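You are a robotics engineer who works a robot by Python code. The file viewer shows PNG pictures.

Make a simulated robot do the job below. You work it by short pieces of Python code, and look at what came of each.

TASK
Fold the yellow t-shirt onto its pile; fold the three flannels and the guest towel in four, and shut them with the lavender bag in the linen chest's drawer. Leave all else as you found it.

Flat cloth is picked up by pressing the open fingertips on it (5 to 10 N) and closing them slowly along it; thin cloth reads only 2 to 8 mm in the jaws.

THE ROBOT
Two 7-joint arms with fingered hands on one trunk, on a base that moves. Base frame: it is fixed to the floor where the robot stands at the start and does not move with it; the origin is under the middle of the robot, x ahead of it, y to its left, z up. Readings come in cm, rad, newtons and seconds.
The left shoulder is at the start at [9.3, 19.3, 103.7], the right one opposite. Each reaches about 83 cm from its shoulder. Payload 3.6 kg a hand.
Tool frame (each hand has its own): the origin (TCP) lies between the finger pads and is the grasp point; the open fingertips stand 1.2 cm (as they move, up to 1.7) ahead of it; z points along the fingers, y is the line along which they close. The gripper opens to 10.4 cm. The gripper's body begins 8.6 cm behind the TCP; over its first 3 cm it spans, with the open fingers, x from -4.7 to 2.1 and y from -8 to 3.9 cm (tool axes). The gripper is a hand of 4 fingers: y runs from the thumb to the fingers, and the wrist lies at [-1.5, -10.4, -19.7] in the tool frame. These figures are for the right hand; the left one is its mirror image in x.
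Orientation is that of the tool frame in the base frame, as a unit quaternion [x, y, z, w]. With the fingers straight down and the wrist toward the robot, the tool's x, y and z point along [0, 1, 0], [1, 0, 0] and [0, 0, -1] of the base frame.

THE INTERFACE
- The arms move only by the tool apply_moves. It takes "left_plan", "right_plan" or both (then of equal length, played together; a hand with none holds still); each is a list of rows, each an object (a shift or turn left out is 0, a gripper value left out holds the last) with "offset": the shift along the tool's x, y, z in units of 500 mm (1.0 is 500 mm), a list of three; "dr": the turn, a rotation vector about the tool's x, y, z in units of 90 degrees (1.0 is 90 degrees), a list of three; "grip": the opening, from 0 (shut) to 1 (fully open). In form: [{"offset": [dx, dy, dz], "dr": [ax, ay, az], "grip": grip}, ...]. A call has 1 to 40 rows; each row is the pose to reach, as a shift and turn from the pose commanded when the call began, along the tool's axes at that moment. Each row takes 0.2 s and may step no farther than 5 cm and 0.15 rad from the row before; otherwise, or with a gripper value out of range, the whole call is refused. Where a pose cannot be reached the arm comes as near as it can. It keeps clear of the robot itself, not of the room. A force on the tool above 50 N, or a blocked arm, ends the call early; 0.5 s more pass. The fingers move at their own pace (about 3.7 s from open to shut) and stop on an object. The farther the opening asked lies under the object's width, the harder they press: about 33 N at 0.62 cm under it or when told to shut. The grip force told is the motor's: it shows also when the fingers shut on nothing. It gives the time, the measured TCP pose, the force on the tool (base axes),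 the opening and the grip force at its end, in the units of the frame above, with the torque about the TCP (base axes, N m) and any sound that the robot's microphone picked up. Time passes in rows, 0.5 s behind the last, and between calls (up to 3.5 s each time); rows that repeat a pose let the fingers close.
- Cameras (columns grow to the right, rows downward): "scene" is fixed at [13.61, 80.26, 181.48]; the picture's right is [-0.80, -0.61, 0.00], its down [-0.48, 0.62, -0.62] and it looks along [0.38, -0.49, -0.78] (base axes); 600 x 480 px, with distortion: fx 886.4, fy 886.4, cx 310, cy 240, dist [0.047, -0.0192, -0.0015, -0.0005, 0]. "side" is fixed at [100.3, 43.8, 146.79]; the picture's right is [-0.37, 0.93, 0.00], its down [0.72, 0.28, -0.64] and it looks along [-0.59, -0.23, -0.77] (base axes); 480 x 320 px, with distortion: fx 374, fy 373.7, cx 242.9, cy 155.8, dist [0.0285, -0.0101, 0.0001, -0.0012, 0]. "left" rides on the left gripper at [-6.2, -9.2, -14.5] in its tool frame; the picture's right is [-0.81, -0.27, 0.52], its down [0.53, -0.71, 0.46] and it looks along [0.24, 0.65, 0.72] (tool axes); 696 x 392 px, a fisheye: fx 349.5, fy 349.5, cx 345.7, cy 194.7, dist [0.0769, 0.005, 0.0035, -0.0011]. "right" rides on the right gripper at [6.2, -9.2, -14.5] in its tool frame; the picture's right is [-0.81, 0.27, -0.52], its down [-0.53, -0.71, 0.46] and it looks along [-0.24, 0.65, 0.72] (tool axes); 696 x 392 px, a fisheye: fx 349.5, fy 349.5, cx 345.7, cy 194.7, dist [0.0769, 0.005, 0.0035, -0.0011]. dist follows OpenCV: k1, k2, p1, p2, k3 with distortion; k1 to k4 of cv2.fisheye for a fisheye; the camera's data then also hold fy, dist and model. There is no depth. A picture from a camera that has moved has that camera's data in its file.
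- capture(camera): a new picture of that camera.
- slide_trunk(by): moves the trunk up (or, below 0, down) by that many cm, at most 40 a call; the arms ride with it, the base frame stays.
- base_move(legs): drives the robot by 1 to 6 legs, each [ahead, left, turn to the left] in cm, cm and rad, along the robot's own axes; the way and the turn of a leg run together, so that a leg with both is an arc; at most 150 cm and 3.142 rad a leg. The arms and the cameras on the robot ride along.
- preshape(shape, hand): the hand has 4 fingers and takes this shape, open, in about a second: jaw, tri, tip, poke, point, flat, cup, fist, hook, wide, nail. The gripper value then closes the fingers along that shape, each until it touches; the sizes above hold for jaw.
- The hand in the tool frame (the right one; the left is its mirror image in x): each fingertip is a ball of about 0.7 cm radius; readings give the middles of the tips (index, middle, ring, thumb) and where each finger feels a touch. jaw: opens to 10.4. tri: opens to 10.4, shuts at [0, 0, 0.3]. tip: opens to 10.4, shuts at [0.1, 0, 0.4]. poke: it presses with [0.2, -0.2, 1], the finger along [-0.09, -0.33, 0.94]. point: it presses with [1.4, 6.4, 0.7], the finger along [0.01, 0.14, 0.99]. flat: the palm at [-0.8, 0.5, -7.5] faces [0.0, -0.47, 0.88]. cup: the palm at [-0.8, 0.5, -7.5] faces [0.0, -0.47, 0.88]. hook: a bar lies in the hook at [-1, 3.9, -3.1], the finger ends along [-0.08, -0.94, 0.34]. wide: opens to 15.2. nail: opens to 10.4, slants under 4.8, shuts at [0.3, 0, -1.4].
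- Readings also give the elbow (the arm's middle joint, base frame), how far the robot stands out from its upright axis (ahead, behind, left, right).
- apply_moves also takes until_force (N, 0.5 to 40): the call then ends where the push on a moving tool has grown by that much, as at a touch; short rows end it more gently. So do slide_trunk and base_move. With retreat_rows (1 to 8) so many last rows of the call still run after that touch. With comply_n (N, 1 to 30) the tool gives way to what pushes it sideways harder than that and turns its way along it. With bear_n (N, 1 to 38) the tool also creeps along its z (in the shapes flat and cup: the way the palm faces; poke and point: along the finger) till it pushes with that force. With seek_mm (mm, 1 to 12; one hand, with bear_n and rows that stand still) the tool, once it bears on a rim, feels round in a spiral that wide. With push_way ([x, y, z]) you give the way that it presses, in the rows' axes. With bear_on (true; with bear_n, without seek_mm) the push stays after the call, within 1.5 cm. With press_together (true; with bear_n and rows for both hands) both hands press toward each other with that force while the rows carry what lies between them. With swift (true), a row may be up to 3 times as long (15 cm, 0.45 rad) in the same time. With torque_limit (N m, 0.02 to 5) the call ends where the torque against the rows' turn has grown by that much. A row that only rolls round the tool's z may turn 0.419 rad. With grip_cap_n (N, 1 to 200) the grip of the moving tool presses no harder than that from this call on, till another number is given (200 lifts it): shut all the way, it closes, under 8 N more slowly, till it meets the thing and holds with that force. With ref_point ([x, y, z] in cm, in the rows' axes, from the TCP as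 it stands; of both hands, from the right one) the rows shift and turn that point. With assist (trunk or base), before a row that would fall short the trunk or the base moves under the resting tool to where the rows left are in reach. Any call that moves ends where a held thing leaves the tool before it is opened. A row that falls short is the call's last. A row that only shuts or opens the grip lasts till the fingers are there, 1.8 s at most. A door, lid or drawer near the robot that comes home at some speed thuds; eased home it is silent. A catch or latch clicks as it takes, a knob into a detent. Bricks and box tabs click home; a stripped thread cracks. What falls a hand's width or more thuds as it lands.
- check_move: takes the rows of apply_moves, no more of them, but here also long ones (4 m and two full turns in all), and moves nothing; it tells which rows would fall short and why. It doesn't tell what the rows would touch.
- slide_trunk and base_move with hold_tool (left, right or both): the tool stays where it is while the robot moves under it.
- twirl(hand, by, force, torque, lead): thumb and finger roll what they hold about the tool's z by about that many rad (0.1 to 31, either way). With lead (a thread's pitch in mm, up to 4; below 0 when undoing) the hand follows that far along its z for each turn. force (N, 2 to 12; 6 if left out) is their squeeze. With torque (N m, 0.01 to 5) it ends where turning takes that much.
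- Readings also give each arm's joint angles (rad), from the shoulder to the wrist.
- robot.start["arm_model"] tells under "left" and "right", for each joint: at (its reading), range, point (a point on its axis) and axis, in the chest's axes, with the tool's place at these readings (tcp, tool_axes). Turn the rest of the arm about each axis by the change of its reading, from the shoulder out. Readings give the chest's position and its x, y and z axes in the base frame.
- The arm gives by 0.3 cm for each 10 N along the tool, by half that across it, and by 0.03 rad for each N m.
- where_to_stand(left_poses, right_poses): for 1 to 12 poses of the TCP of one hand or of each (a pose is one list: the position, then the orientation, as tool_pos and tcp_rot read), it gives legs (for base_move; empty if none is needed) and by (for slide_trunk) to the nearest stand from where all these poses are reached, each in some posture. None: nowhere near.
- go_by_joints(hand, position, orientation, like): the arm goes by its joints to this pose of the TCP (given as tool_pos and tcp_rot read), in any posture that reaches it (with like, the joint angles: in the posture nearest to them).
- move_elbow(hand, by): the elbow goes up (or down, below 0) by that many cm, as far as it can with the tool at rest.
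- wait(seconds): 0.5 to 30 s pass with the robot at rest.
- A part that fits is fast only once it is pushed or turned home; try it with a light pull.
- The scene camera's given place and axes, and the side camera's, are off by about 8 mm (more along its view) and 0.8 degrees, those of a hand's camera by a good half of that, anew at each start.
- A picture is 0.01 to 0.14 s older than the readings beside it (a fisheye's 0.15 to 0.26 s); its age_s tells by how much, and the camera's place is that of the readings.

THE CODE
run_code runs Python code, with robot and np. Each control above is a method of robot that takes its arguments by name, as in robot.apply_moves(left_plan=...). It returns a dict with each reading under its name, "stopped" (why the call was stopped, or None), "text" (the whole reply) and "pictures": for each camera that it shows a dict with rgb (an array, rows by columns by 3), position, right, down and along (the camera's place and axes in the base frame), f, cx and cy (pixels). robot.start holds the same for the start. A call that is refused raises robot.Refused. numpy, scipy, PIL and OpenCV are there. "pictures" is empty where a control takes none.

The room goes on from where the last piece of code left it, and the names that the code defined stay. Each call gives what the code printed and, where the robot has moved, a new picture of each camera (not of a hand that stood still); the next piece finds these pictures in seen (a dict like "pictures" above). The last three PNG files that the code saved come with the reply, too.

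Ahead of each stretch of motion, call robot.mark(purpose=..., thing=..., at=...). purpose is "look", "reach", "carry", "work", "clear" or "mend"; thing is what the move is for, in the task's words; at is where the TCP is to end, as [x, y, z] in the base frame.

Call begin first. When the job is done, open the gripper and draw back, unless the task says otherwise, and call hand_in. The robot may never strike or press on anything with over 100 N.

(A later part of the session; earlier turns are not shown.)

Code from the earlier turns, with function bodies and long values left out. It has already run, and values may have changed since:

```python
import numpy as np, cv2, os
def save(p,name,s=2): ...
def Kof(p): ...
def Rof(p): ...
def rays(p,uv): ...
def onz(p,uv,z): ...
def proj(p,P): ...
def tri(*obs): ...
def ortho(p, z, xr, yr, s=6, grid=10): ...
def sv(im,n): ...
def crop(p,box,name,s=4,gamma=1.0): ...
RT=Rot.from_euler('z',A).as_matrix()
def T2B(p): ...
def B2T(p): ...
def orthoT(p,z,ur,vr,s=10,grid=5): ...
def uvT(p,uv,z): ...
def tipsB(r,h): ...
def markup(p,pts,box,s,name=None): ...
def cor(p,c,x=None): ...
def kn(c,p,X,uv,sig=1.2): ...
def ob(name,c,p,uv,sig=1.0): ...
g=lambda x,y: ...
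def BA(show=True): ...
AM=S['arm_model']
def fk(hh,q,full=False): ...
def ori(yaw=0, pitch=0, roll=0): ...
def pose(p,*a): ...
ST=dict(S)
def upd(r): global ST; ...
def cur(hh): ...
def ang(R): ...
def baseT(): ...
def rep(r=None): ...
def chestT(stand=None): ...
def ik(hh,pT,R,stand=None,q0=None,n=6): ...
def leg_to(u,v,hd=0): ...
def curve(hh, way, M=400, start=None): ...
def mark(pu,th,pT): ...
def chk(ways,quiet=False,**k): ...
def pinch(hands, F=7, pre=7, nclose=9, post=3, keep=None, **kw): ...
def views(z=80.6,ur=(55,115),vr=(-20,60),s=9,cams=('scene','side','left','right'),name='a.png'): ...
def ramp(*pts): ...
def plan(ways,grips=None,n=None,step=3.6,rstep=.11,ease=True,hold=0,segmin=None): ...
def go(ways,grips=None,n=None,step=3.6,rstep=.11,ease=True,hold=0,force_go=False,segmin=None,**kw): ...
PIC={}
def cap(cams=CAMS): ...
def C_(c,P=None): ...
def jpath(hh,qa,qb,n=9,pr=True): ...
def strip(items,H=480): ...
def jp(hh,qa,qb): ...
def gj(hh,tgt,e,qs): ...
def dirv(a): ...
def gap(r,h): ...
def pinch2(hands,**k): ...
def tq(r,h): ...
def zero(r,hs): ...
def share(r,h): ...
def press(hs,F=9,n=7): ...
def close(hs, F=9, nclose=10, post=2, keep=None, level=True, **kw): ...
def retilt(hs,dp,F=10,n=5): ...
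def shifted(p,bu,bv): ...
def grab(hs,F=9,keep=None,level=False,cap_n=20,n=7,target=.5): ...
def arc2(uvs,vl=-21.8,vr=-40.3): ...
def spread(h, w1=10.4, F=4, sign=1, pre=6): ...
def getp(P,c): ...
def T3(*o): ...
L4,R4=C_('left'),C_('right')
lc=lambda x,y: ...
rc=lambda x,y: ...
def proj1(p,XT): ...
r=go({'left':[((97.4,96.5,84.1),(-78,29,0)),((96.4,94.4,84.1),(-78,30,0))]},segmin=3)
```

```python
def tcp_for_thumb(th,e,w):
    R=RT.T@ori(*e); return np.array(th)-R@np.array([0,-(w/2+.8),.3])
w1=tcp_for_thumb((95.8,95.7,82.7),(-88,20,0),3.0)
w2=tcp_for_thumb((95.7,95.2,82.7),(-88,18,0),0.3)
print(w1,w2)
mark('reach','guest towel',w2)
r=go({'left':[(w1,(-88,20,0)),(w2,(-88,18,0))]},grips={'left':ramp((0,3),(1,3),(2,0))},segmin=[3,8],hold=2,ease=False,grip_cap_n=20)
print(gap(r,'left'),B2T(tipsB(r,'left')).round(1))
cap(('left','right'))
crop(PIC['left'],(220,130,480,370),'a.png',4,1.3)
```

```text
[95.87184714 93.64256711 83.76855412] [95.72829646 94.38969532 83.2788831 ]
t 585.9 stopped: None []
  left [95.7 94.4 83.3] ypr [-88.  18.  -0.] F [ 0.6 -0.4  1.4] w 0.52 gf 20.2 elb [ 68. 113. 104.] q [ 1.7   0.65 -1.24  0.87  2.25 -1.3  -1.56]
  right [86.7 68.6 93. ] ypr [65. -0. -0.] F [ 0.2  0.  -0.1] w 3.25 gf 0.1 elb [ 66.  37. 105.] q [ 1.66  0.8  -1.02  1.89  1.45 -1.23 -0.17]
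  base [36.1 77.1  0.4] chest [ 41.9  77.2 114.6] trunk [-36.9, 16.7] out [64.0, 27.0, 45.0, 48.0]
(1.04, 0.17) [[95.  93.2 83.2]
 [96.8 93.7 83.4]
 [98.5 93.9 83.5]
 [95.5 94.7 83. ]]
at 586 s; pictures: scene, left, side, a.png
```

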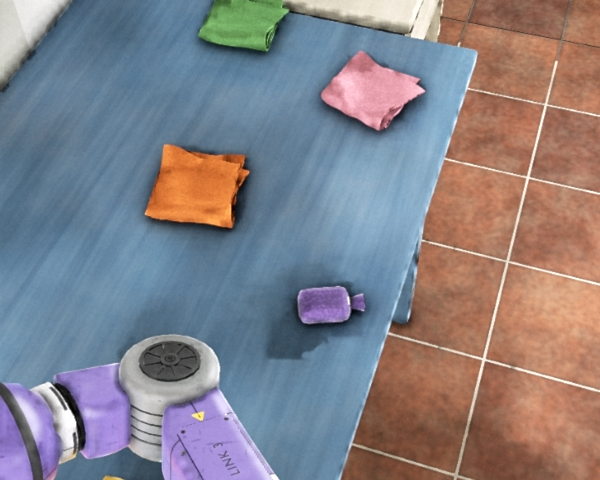

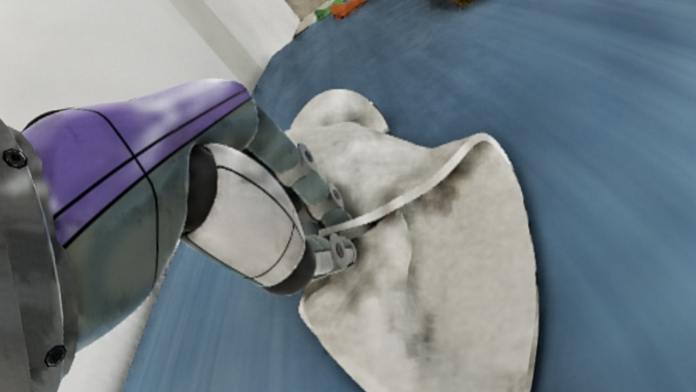

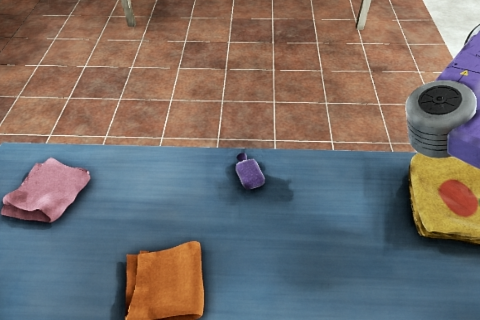

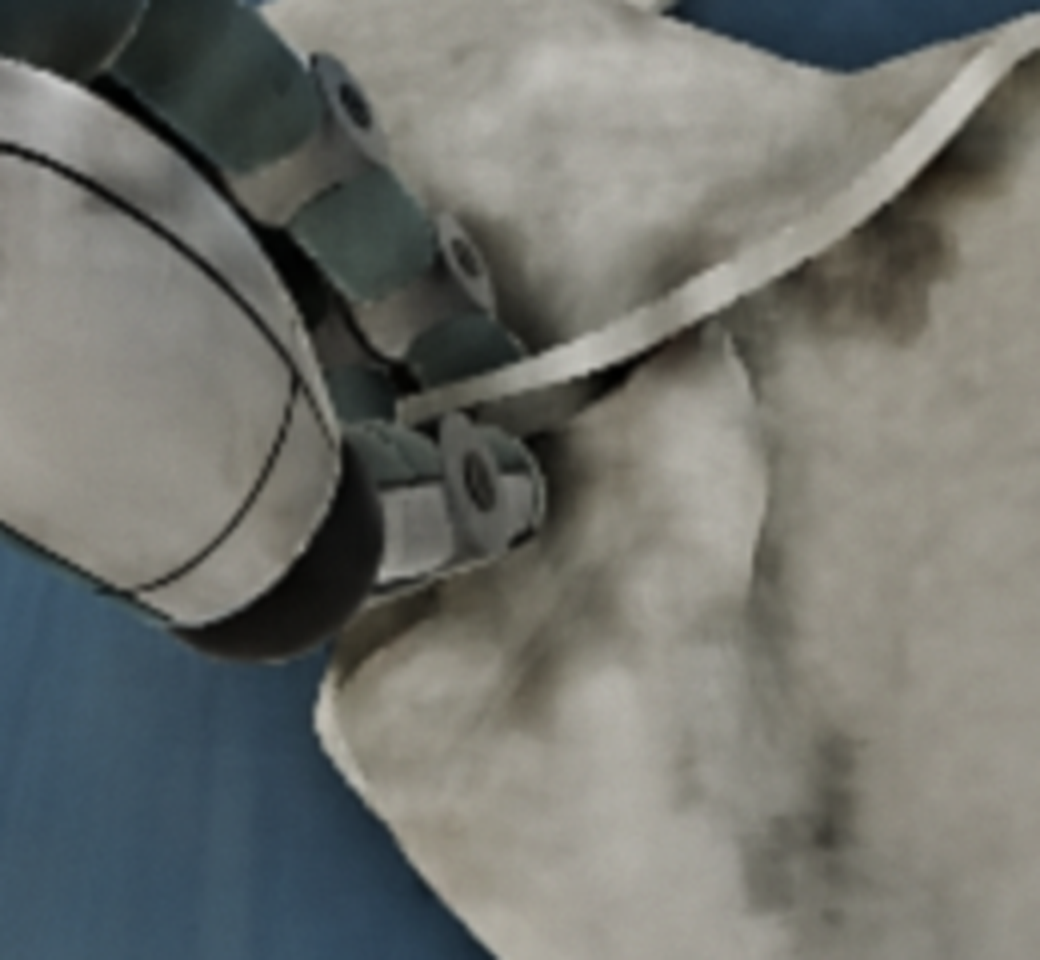

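```python
mark('carry','guest towel',(94,89,108))
r=go({'left':[((95.3,93.5,91),(-85,16,0)),((94,89,108),(-60,12,0))]},step=2.6)
print(gap(r,'left'))
```

```text
t 588.7 stopped: None []
  left [ 94.  89. 108.] ypr [-60.  12.  -0.] F [ 0.3 -0.3 -0.7] w 0.05 gf 19.6 elb [ 66. 118. 117.] q [ 2.24  0.87 -1.39  1.58  1.94 -1.04 -0.36]
  right [86.7 68.6 93. ] ypr [65. -0. -0.] F [ 0.2  0.  -0.1] w 3.25 gf 0.1 elb [ 66.  37. 105.] q [ 1.67  0.8  -1.02  1.89  1.45 -1.24 -0.17]
  base [36.1 77.1  0.4] chest [ 41.9  77.2 114.4] trunk [-36.9, 16.7] out [63.0, 27.0, 48.0, 48.0]
(0.97, 0.11)
at 589 s; pictures: scene, left, side
```

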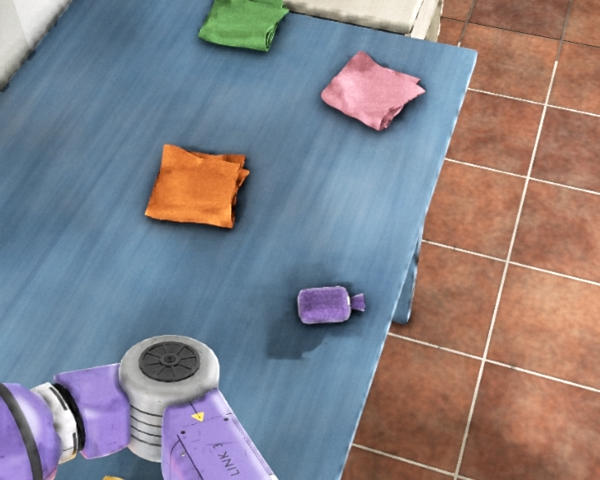

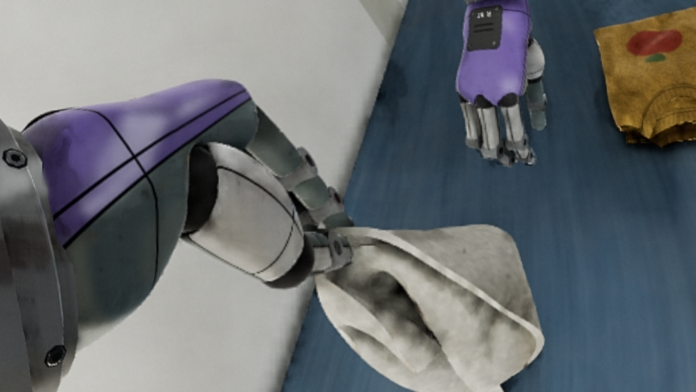

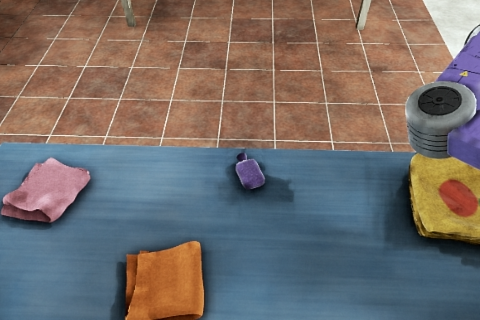

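```python
cap(('left','right')); PT6=dict(PIC)
crop(PIC['right'],(100,0,560,300),'a.png',2.6,1.3)
crop(PIC['left'],(260,180,580,392),'b.png',3.5,1.3)
```

```text
at 590 s; pictures: a.png, b.png
```

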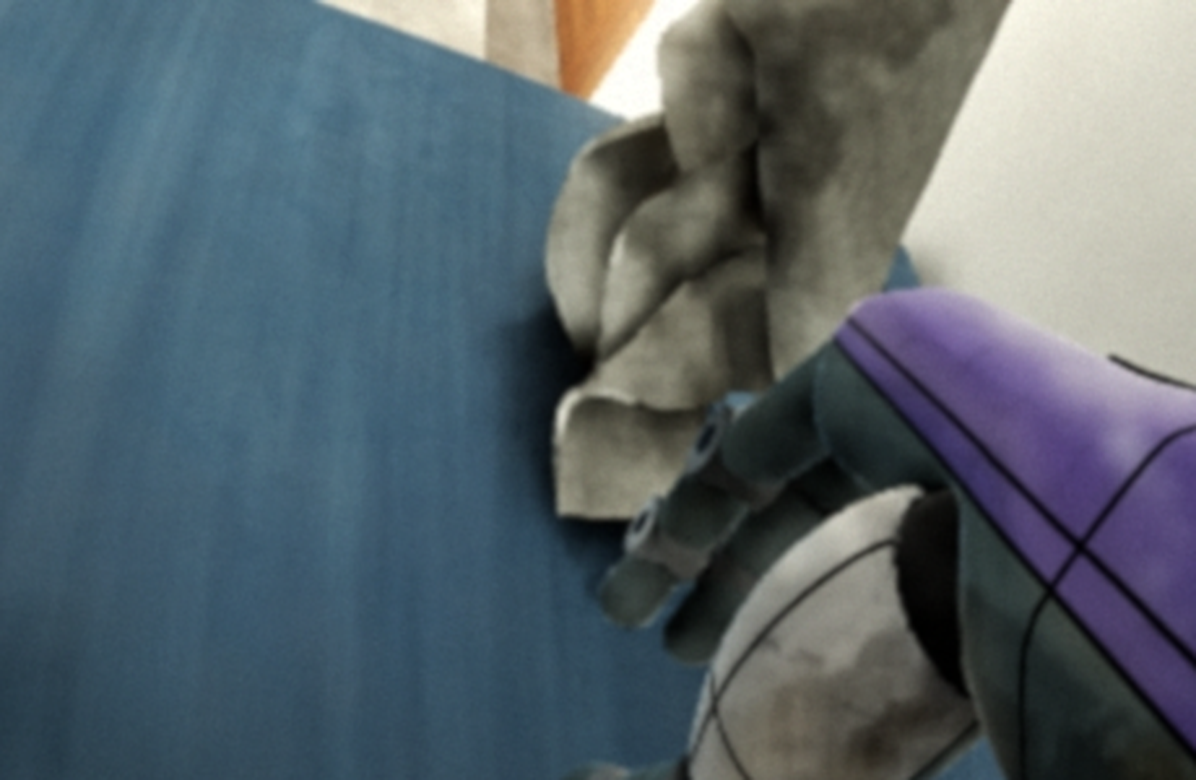

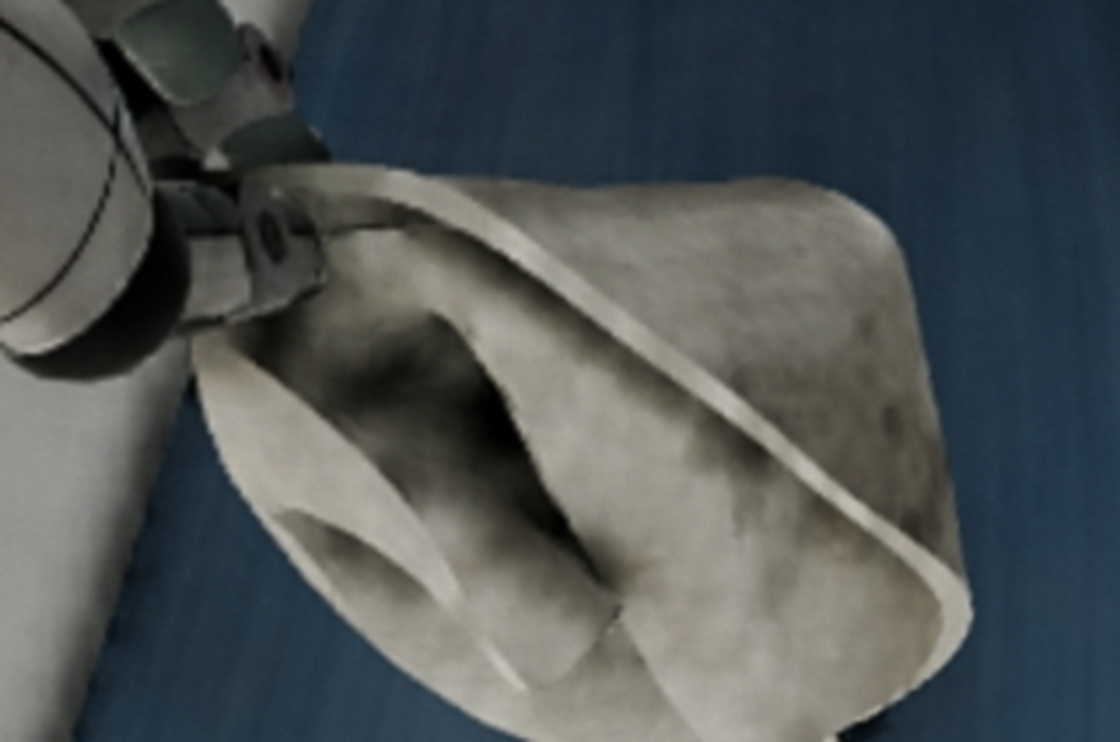

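```python
crop(PIC['left'],(290,190,420,300),'a.png',8,1.0)
views(80.6,(75,110),(70,110),17,('left','right'),'b.png')
r=robot.capture(camera='left')
print({k:ST[k] for k in ST if 'left' in k and ('touch' in k or 'finger' in k or 'width' in k)})
```

```text
{'left_width': 0.05, 'left_finger_force': 19.6, 'left_fingertips': [[-0.49, 1.0, 0.56], [1.15, 0.65, 0.27], [2.86, 0.19, 0.0], [-0.08, -0.32, 0.11]], 'left_touch': [[-0.94, 1.03, 1.13], [0.66, 0.89, 1.09], None, None]}
at 590 s; pictures: a.png, b.png
```

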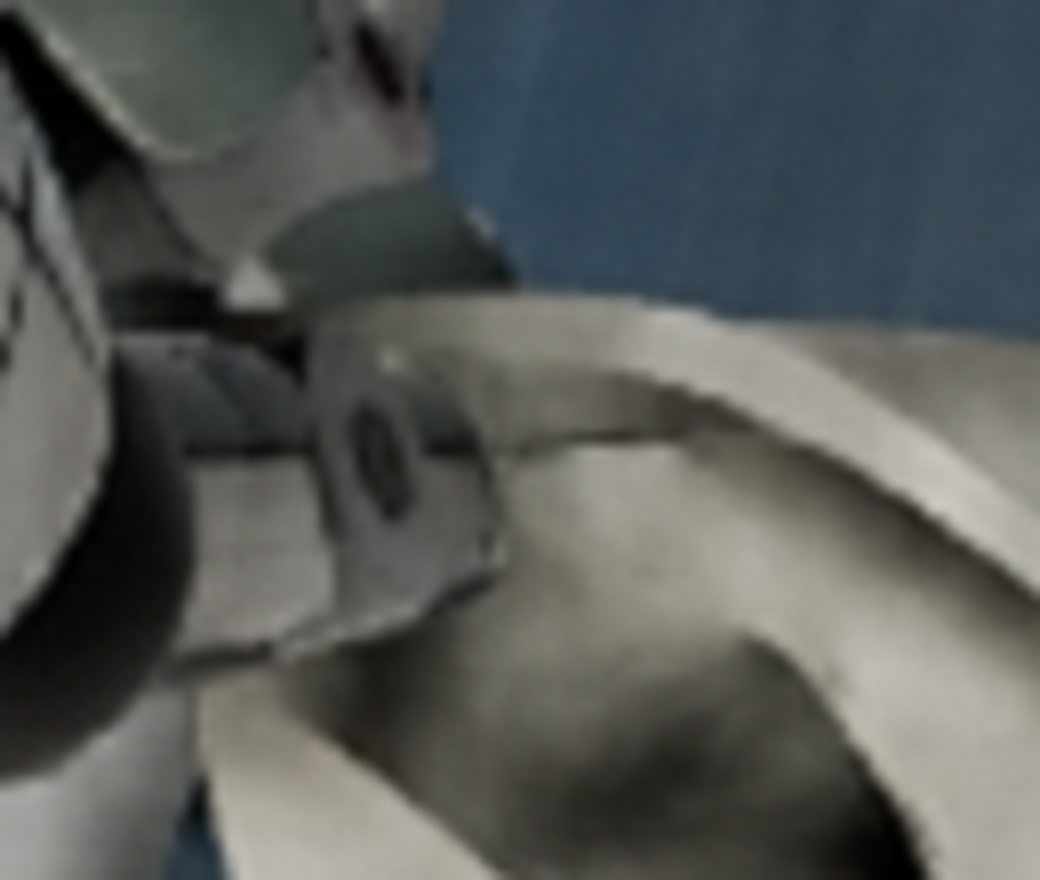

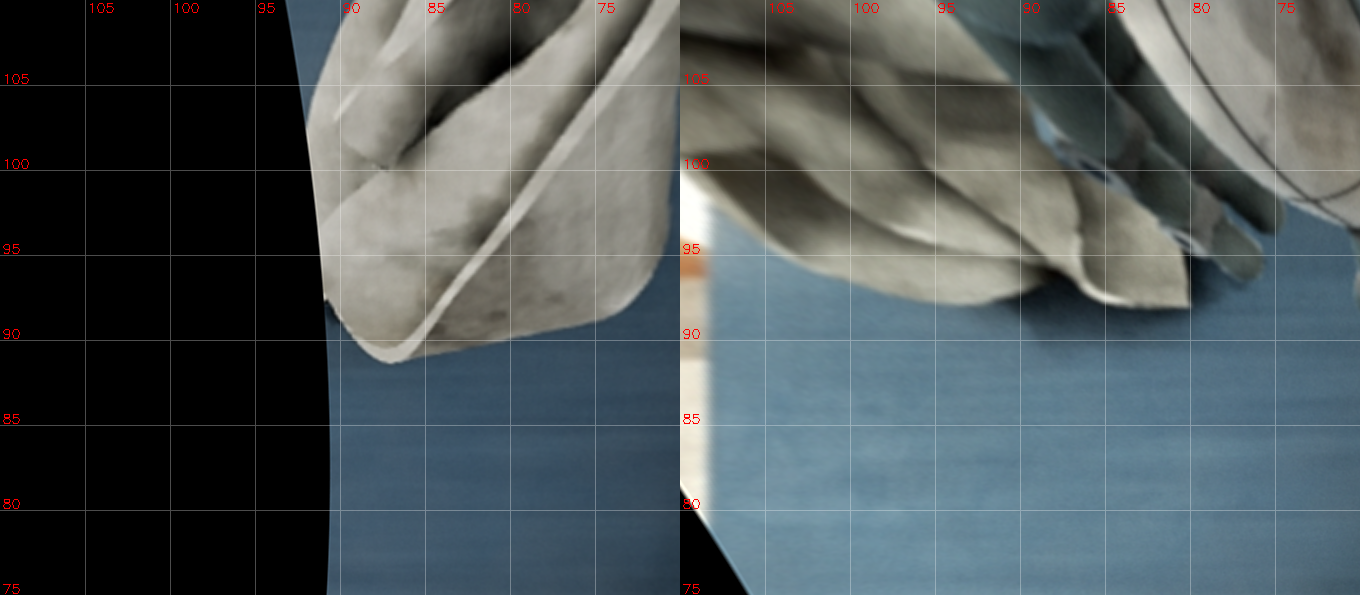

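```python
W={'left':[((92,88,122),(-30,22,0)),((90,88,134),(0,30,0))],'right':[((85,66,102),(40,10,25)),((83,66,112),(10,15,55))]}
print(chk(W))
for h in W:
    q=np.array(ST[h+'_joint angles'])
    for p,e in W[h]:
        er,q,el=ik(h,p,ori(*e),None,q,1);print(h,p,er,q,el)
print(np.array(AM['right']['range']).round(2).tolist())
```

```text
15 rows: ['every row is in reach']
True
left (92, 88, 122) 0.0 [ 2.51  0.88 -1.32  1.83  1.48 -1.13  0.55] [ 64. 119. 123.]
left (90, 88, 134) 0.0 [ 2.81  0.65 -1.35  1.74  1.2  -1.56  1.05] [ 63. 113. 131.]
right (85, 66, 102) 0.0 [ 1.62  1.02 -0.82  1.96  1.74 -1.08  0.22] [ 61.  32. 107.]
right (83, 66, 112) 0.0 [ 1.54  1.31 -0.72  2.21  1.75 -0.61  0.86] [ 53.  28. 110.]
[[-1.15, 2.97], [-0.4, 2.57], [-2.57, 2.57], [0.03, 2.51], [-2.86, 2.86], [-2.01, 2.01], [-3.0, 3.0]]
at 590 s; pictures: scene, side
```

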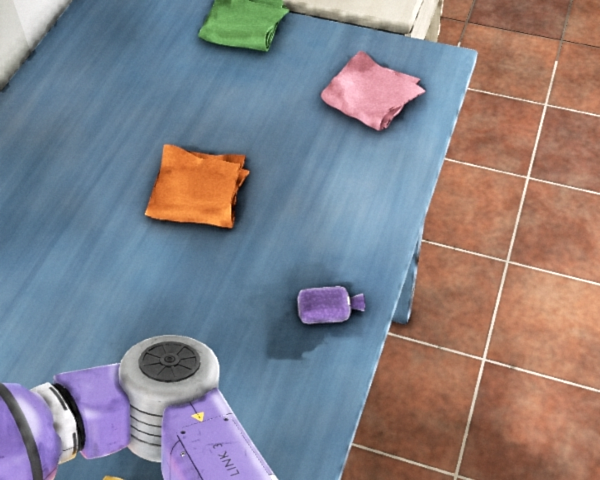

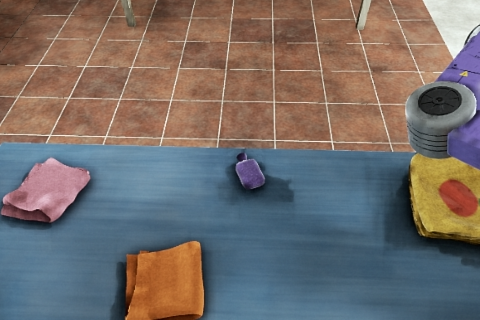

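```python
mark('carry','guest towel',(90,88,134))
r=go(W,step=3.0)
cap(('left','right'))
print(gap(r,'left'))
crop(PIC['right'],(0,0,696,392),'a.png',1.8,1.2)
```

```text
t 594.1 stopped: None []
  left [ 90.   88.  133.9] ypr [ 0. 30. -0.] F [ 0.7 -0.1 -1.1] w 0.05 gf 19.7 elb [ 65. 113. 130.] q [ 2.7   0.64 -1.22  1.76  1.13 -1.64  1.03]
  right [ 82.9  66.  112. ] ypr [10. 15. 55.] F [ 0.5 -0.4  0.1] w 3.25 gf 0.0 elb [ 53.  28. 109.] q [ 1.45  1.28 -0.63  2.21  1.73 -0.64  0.86]
  base [36.1 77.1  0.4] chest [ 41.9  77.2 114.6] trunk [-36.9, 16.7] out [57.0, 27.0, 43.0, 56.0]
(0.97, 0.11)
at 595 s; pictures: scene, right, left, side, a.png
```

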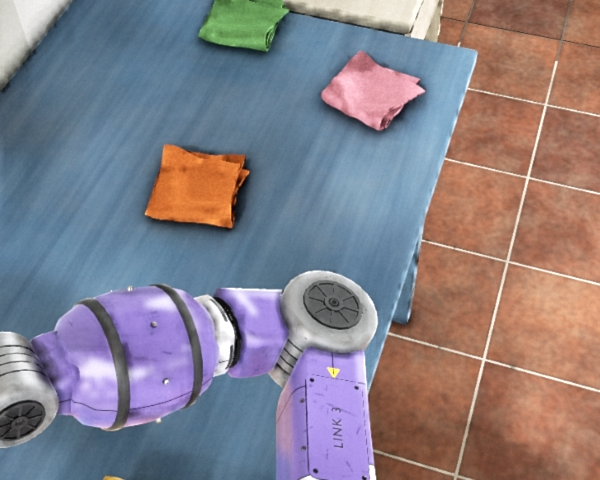

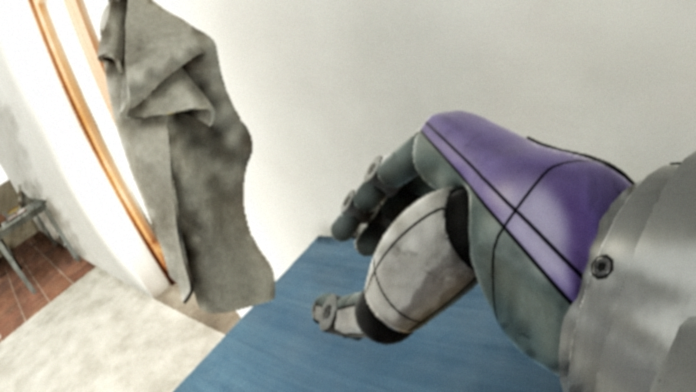

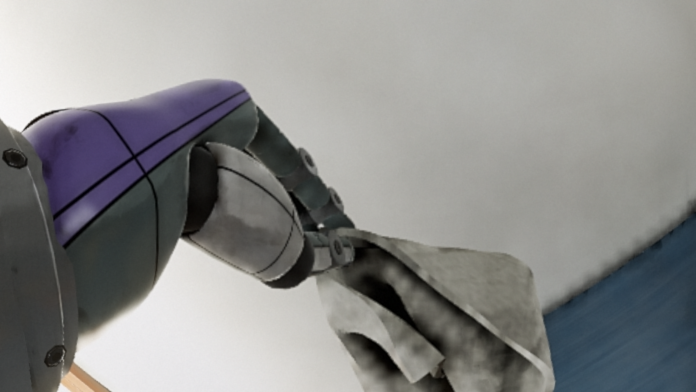

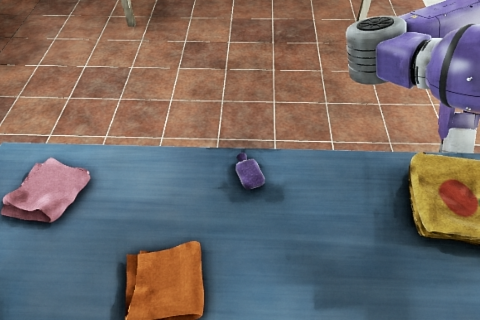

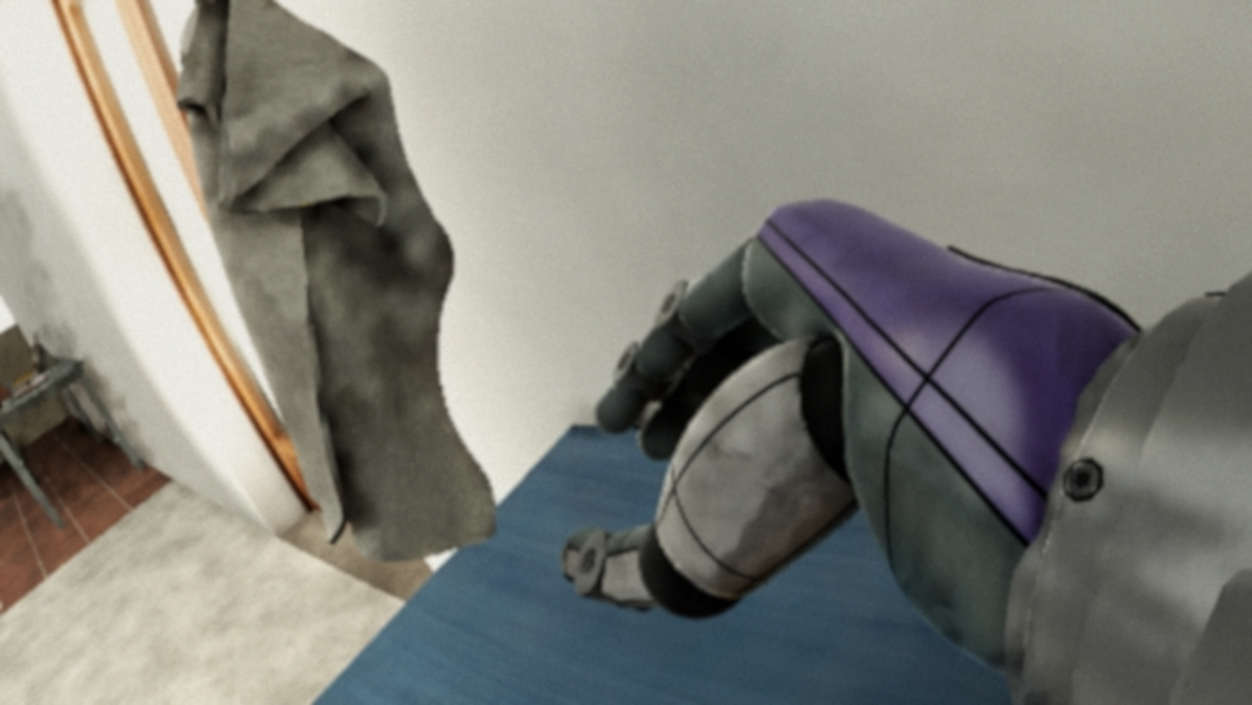

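```python
PT7=dict(PIC)
mark('carry','guest towel',(85,24,134))
r=robot.base_move(legs=[leg_to(31,13,0)]);rep(r)
cap(); PT8=dict(PIC)
crop(PIC['right'],(60,0,400,392),'a.png',2.6,1.0)
```

```text
t 601.1 stopped: None []
  left [ 84.5  24.3 134. ] ypr [-0. 30. -0.] F [ 0.4 -0.  -0.7] w 0.05 gf 19.8 elb [ 60.  49. 130.] q [ 2.7   0.64 -1.22  1.76  1.13 -1.64  1.03]
  right [ 77.4   2.2 112. ] ypr [10. 15. 55.] F [ 0.5 -0.2  0. ] w 3.25 gf 0.1 elb [ 48. -35. 109.] q [ 1.45  1.29 -0.63  2.22  1.73 -0.64  0.86]
  base [30.6 13.6 -0.3] chest [ 36.4  13.6 114.6] trunk [-37.0, 16.7] out [57.0, 27.0, 43.0, 56.0]
at 602 s; pictures: scene, right, left, side, a.png
```

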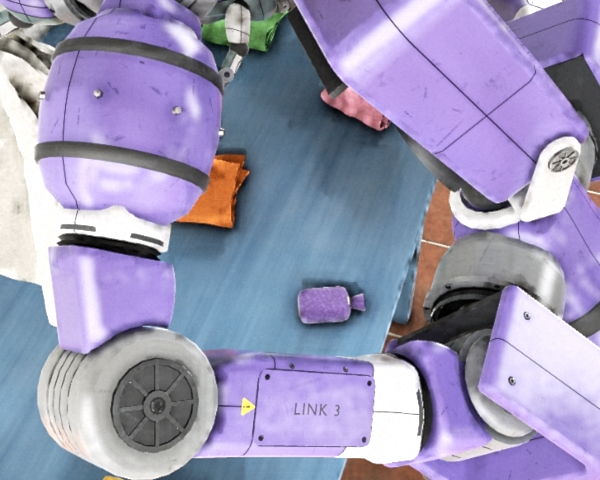

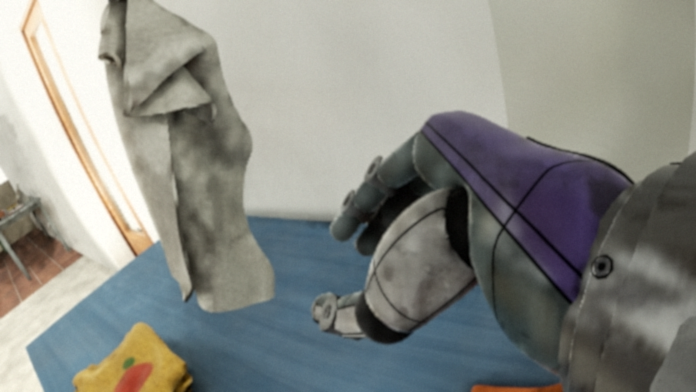

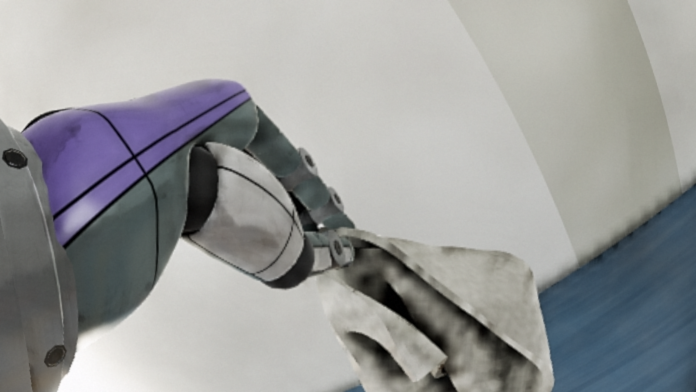

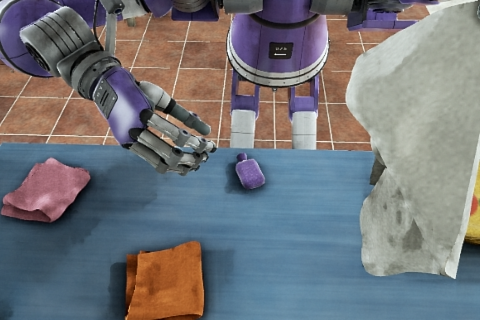

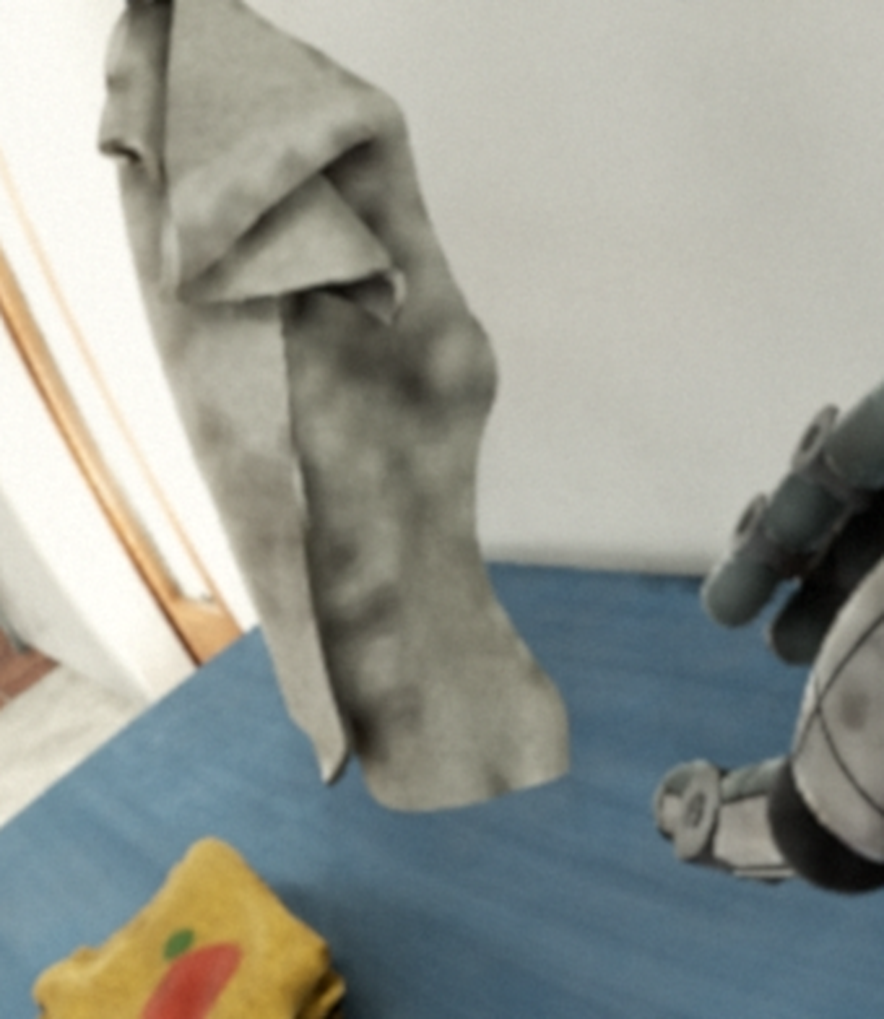

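```python
crop(PIC['side'],(320,0,480,320),'a.png',3.4,1.5)
crop(PIC['scene'],(0,0,160,340),'b.png',3,2.0)
S8,R8,C8=C_('side'),C_('right'),C_('scene')
rc=lambda x,y:(60+x/2.6,y/2.6)
def epi(p1,uv,p2,ds):
    o=np.array(p1['position']);d=rays(p1,uv)[0]
    return [(B2T(o+d*s).round(1).tolist(),np.round(proj(p2,o+d*s),0).tolist()) for s in ds]
for nm,uv in (('a',rc(568,772)),('b',rc(328,783)),('c',rc(390,322)),('d',rc(100,148)),('e',rc(400,810))):
    print(nm)
    for x in epi(R8,uv,S8,(28,32,36,40,44,48)): print('  ',x)
```

```text
a
   ([78.5, 11.1, 106.2], [[273.0, 176.0]])
   ([80.2, 13.9, 103.8], [[292.0, 196.0]])
   ([81.9, 16.7, 101.5], [[311.0, 217.0]])
   ([83.5, 19.5, 99.1], [[330.0, 236.0]])
   ([85.2, 22.3, 96.8], [[348.0, 256.0]])
   ([86.9, 25.1, 94.4], [[366.0, 275.0]])
b
   ([73.6, 15.3, 109.1], [[304.0, 135.0]])
   ([74.6, 18.6, 107.1], [[327.0, 151.0]])
   ([75.5, 22.0, 105.2], [[349.0, 165.0]])
   ([76.5, 25.4, 103.3], [[371.0, 180.0]])
   ([77.5, 28.8, 101.4], [[393.0, 194.0]])
   ([78.4, 32.1, 99.4], [[413.0, 208.0]])
c
   ([82.2, 14.9, 119.5], [[317.0, 127.0]])
   ([84.4, 18.2, 119.1], [[353.0, 147.0]])
   ([86.5, 21.6, 118.7], [[390.0, 169.0]])
   ([88.7, 24.9, 118.2], [[431.0, 192.0]])
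   ([90.9, 28.2, 117.8], [[475.0, 216.0]])
   ([93.1, 31.5, 117.4], [[522.0, 243.0]])
d
   ([77.2, 17.3, 127.3], [[351.0, 31.0]])
   ([78.6, 20.9, 127.9], [[396.0, 34.0]])
   ([80.1, 24.6, 128.6], [[447.0, 38.0]])
   ([81.6, 28.2, 129.3], [[502.0, 42.0]])
   ([83.1, 31.9, 129.9], [[565.0, 46.0]])
   ([84.5, 35.6, 130.6], [[634.0, 50.0]])
e
   ([74.5, 14.0, 107.5], [[294.0, 148.0]])
   ([75.6, 17.2, 105.4], [[315.0, 164.0]])
   ([76.7, 20.4, 103.2], [[336.0, 180.0]])
   ([77.8, 23.6, 101.1], [[356.0, 196.0]])
   ([78.9, 26.8, 98.9], [[376.0, 211.0]])
   ([80.0, 30.0, 96.8], [[395.0, 226.0]])
at 602 s; pictures: a.png, b.png
```

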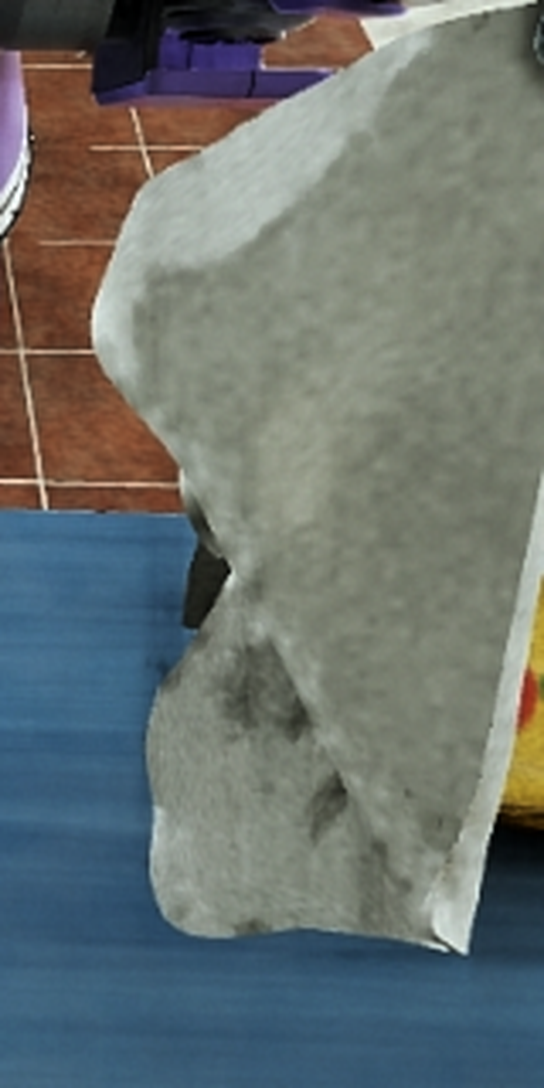

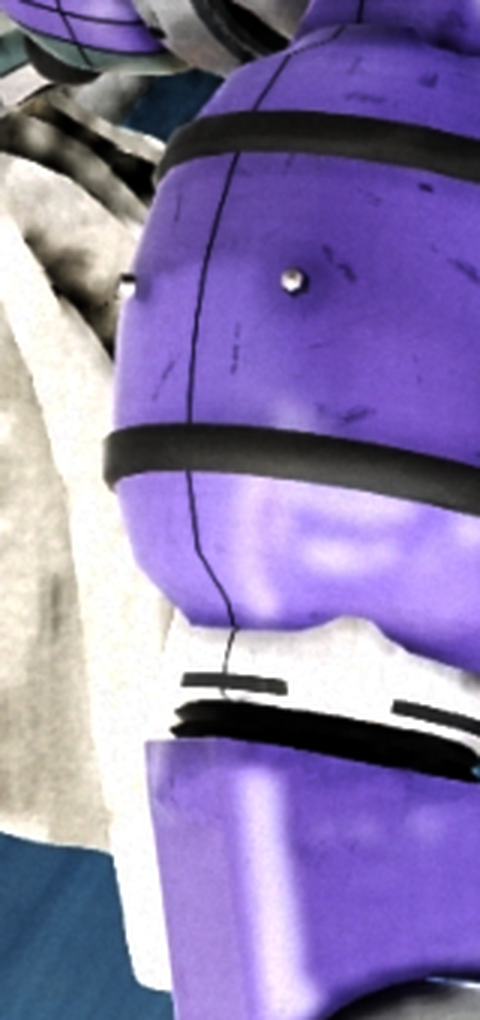

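```python
f_=T3((S8,(457,279.5)),(C8,(46,328)));print('f',f_)
a_=T3((R8,rc(568,772)),(S8,(369,273)));print('a',a_)
b_=T3((R8,rc(328,783)),(S8,(375,184)));print('b',b_)
G=B2T(cur('left')[0])
for n,x in (('f',f_),('a',a_),('b',b_)): print(n,np.linalg.norm(x[0]-G))
print(np.linalg.norm(f_[0]-a_[0]),np.linalg.norm(b_[0]-a_[0]))
print('f in right',proj(R8,T2B(f_[0])),'grip in right',proj(R8,T2B(G)), 'a in scene',proj(C8,T2B(a_[0])),'b in scene',proj(C8,T2B(b_[0])))
for x in epi(S8,(446,278),C8,(30,35,40,45,50,55,60)): print(x)
crop(PIC['left'],(280,200,580,392),'a.png',4,1.0)
crop(PIC['right'],(80,0,280,180),'b.png',6,1.0)
```

```text
f (array([86.6, 33. , 98.9]), [3.12, 3.12])
a (array([86.8, 25.3, 94.5]), [0.25, 0.25])
b (array([ 76.8,  26.1, 102.8]), [0.1, 0.1])
f 36.19441302913043
a 39.53912812338048
b 32.157857513448334
8.870738413458039 13.020368658375228
f in right [[227.0481086  264.24940682]] grip in right [[121.30338155  -8.94354291]] a in scene [[ 59.72752522 302.97667863]] b in scene [[120.84105513 290.56082691]]
([98.4, 21.8, 122.0], [[-95.0, 89.0]])
([96.7, 24.0, 117.8], [[-77.0, 138.0]])
([94.9, 26.2, 113.7], [[-60.0, 185.0]])
([93.2, 28.4, 109.5], [[-43.0, 230.0]])
([91.4, 30.6, 105.4], [[-27.0, 274.0]])
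([89.7, 32.7, 101.2], [[-12.0, 316.0]])
([87.9, 34.9, 97.1], [[3.0, 356.0]])
at 602 s; pictures: a.png, b.png
```

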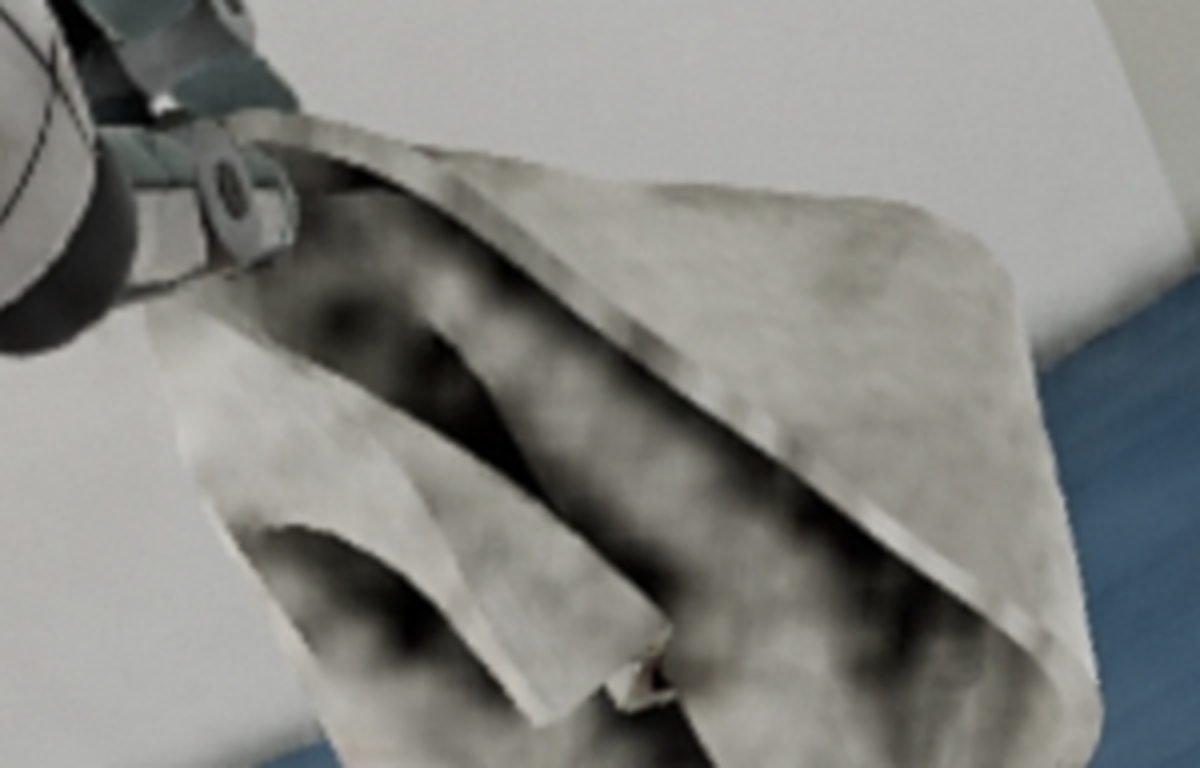

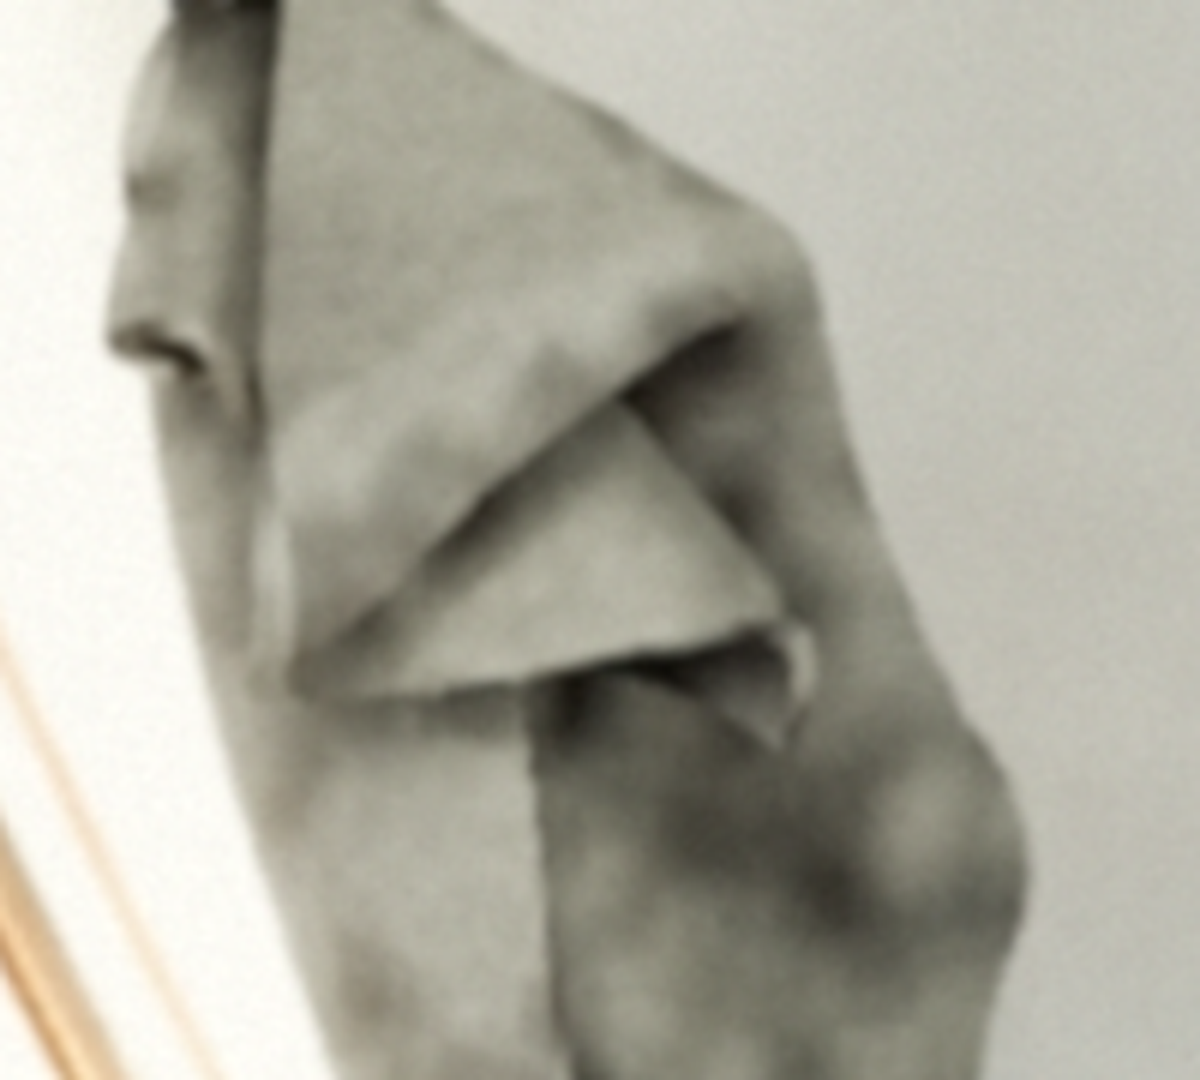

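```python
for uv in ((45,327),(56,330)):
    print(uv)
    for x in epi(C8,uv,R8,(84,88,92,96,100,104,108)): print('  ',x, np.round(proj(S8,T2B(x[0])),0))
print('f2',T3((S8,(457,279.5)),(R8,(251,142))))
print('c',T3((S8,(374,150)),(R8,rc(400,290))))
for x in epi(S8,(383,160),R8,(45,50,55,60,65)): print(x)
crop(PIC['right'],(130,180,300,330),'b.png',7,1.0)
crop(PIC['side'],(350,120,410,200),'a.png',10,0.7)
```

```text
(45, 327)
   ([76.1, 38.3, 114.2], [[93.0, 212.0]]) [[504. 127.]]
   ([77.8, 36.7, 111.0], [[121.0, 227.0]]) [[483. 155.]]
   ([79.6, 35.2, 107.8], [[150.0, 241.0]]) [[463. 181.]]
   ([81.4, 33.6, 104.5], [[178.0, 255.0]]) [[444. 207.]]
   ([83.1, 32.1, 101.3], [[205.0, 268.0]]) [[427. 230.]]
   ([84.9, 30.5, 98.0], [[232.0, 280.0]]) [[409. 253.]]
   ([86.6, 29.0, 94.8], [[257.0, 291.0]]) [[394. 273.]]
(56, 330)
   ([75.2, 38.1, 113.9], [[89.0, 218.0]]) [[498. 124.]]
   ([76.9, 36.5, 110.6], [[117.0, 234.0]]) [[477. 151.]]
   ([78.6, 34.9, 107.3], [[146.0, 248.0]]) [[457. 177.]]
   ([80.3, 33.4, 104.1], [[174.0, 262.0]]) [[439. 201.]]
   ([82.1, 31.8, 100.8], [[202.0, 276.0]]) [[421. 225.]]
   ([83.8, 30.3, 97.6], [[229.0, 288.0]]) [[405. 247.]]
   ([85.5, 28.7, 94.3], [[255.0, 299.0]]) [[389. 267.]]
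f2 (array([ 94.9,  27.3, 113.4]), [0.03, 0.03])
c (array([ 85.9,  19.6, 120. ]), [0.35, 0.35])
([81.7, 23.1, 114.0], [[185.0, 189.0]])
([78.6, 24.7, 110.4], [[171.0, 236.0]])
([75.6, 26.2, 106.7], [[160.0, 280.0]])
([72.6, 27.8, 103.1], [[150.0, 321.0]])
([69.5, 29.4, 99.5], [[143.0, 357.0]])
at 602 s; pictures: b.png, a.png
```

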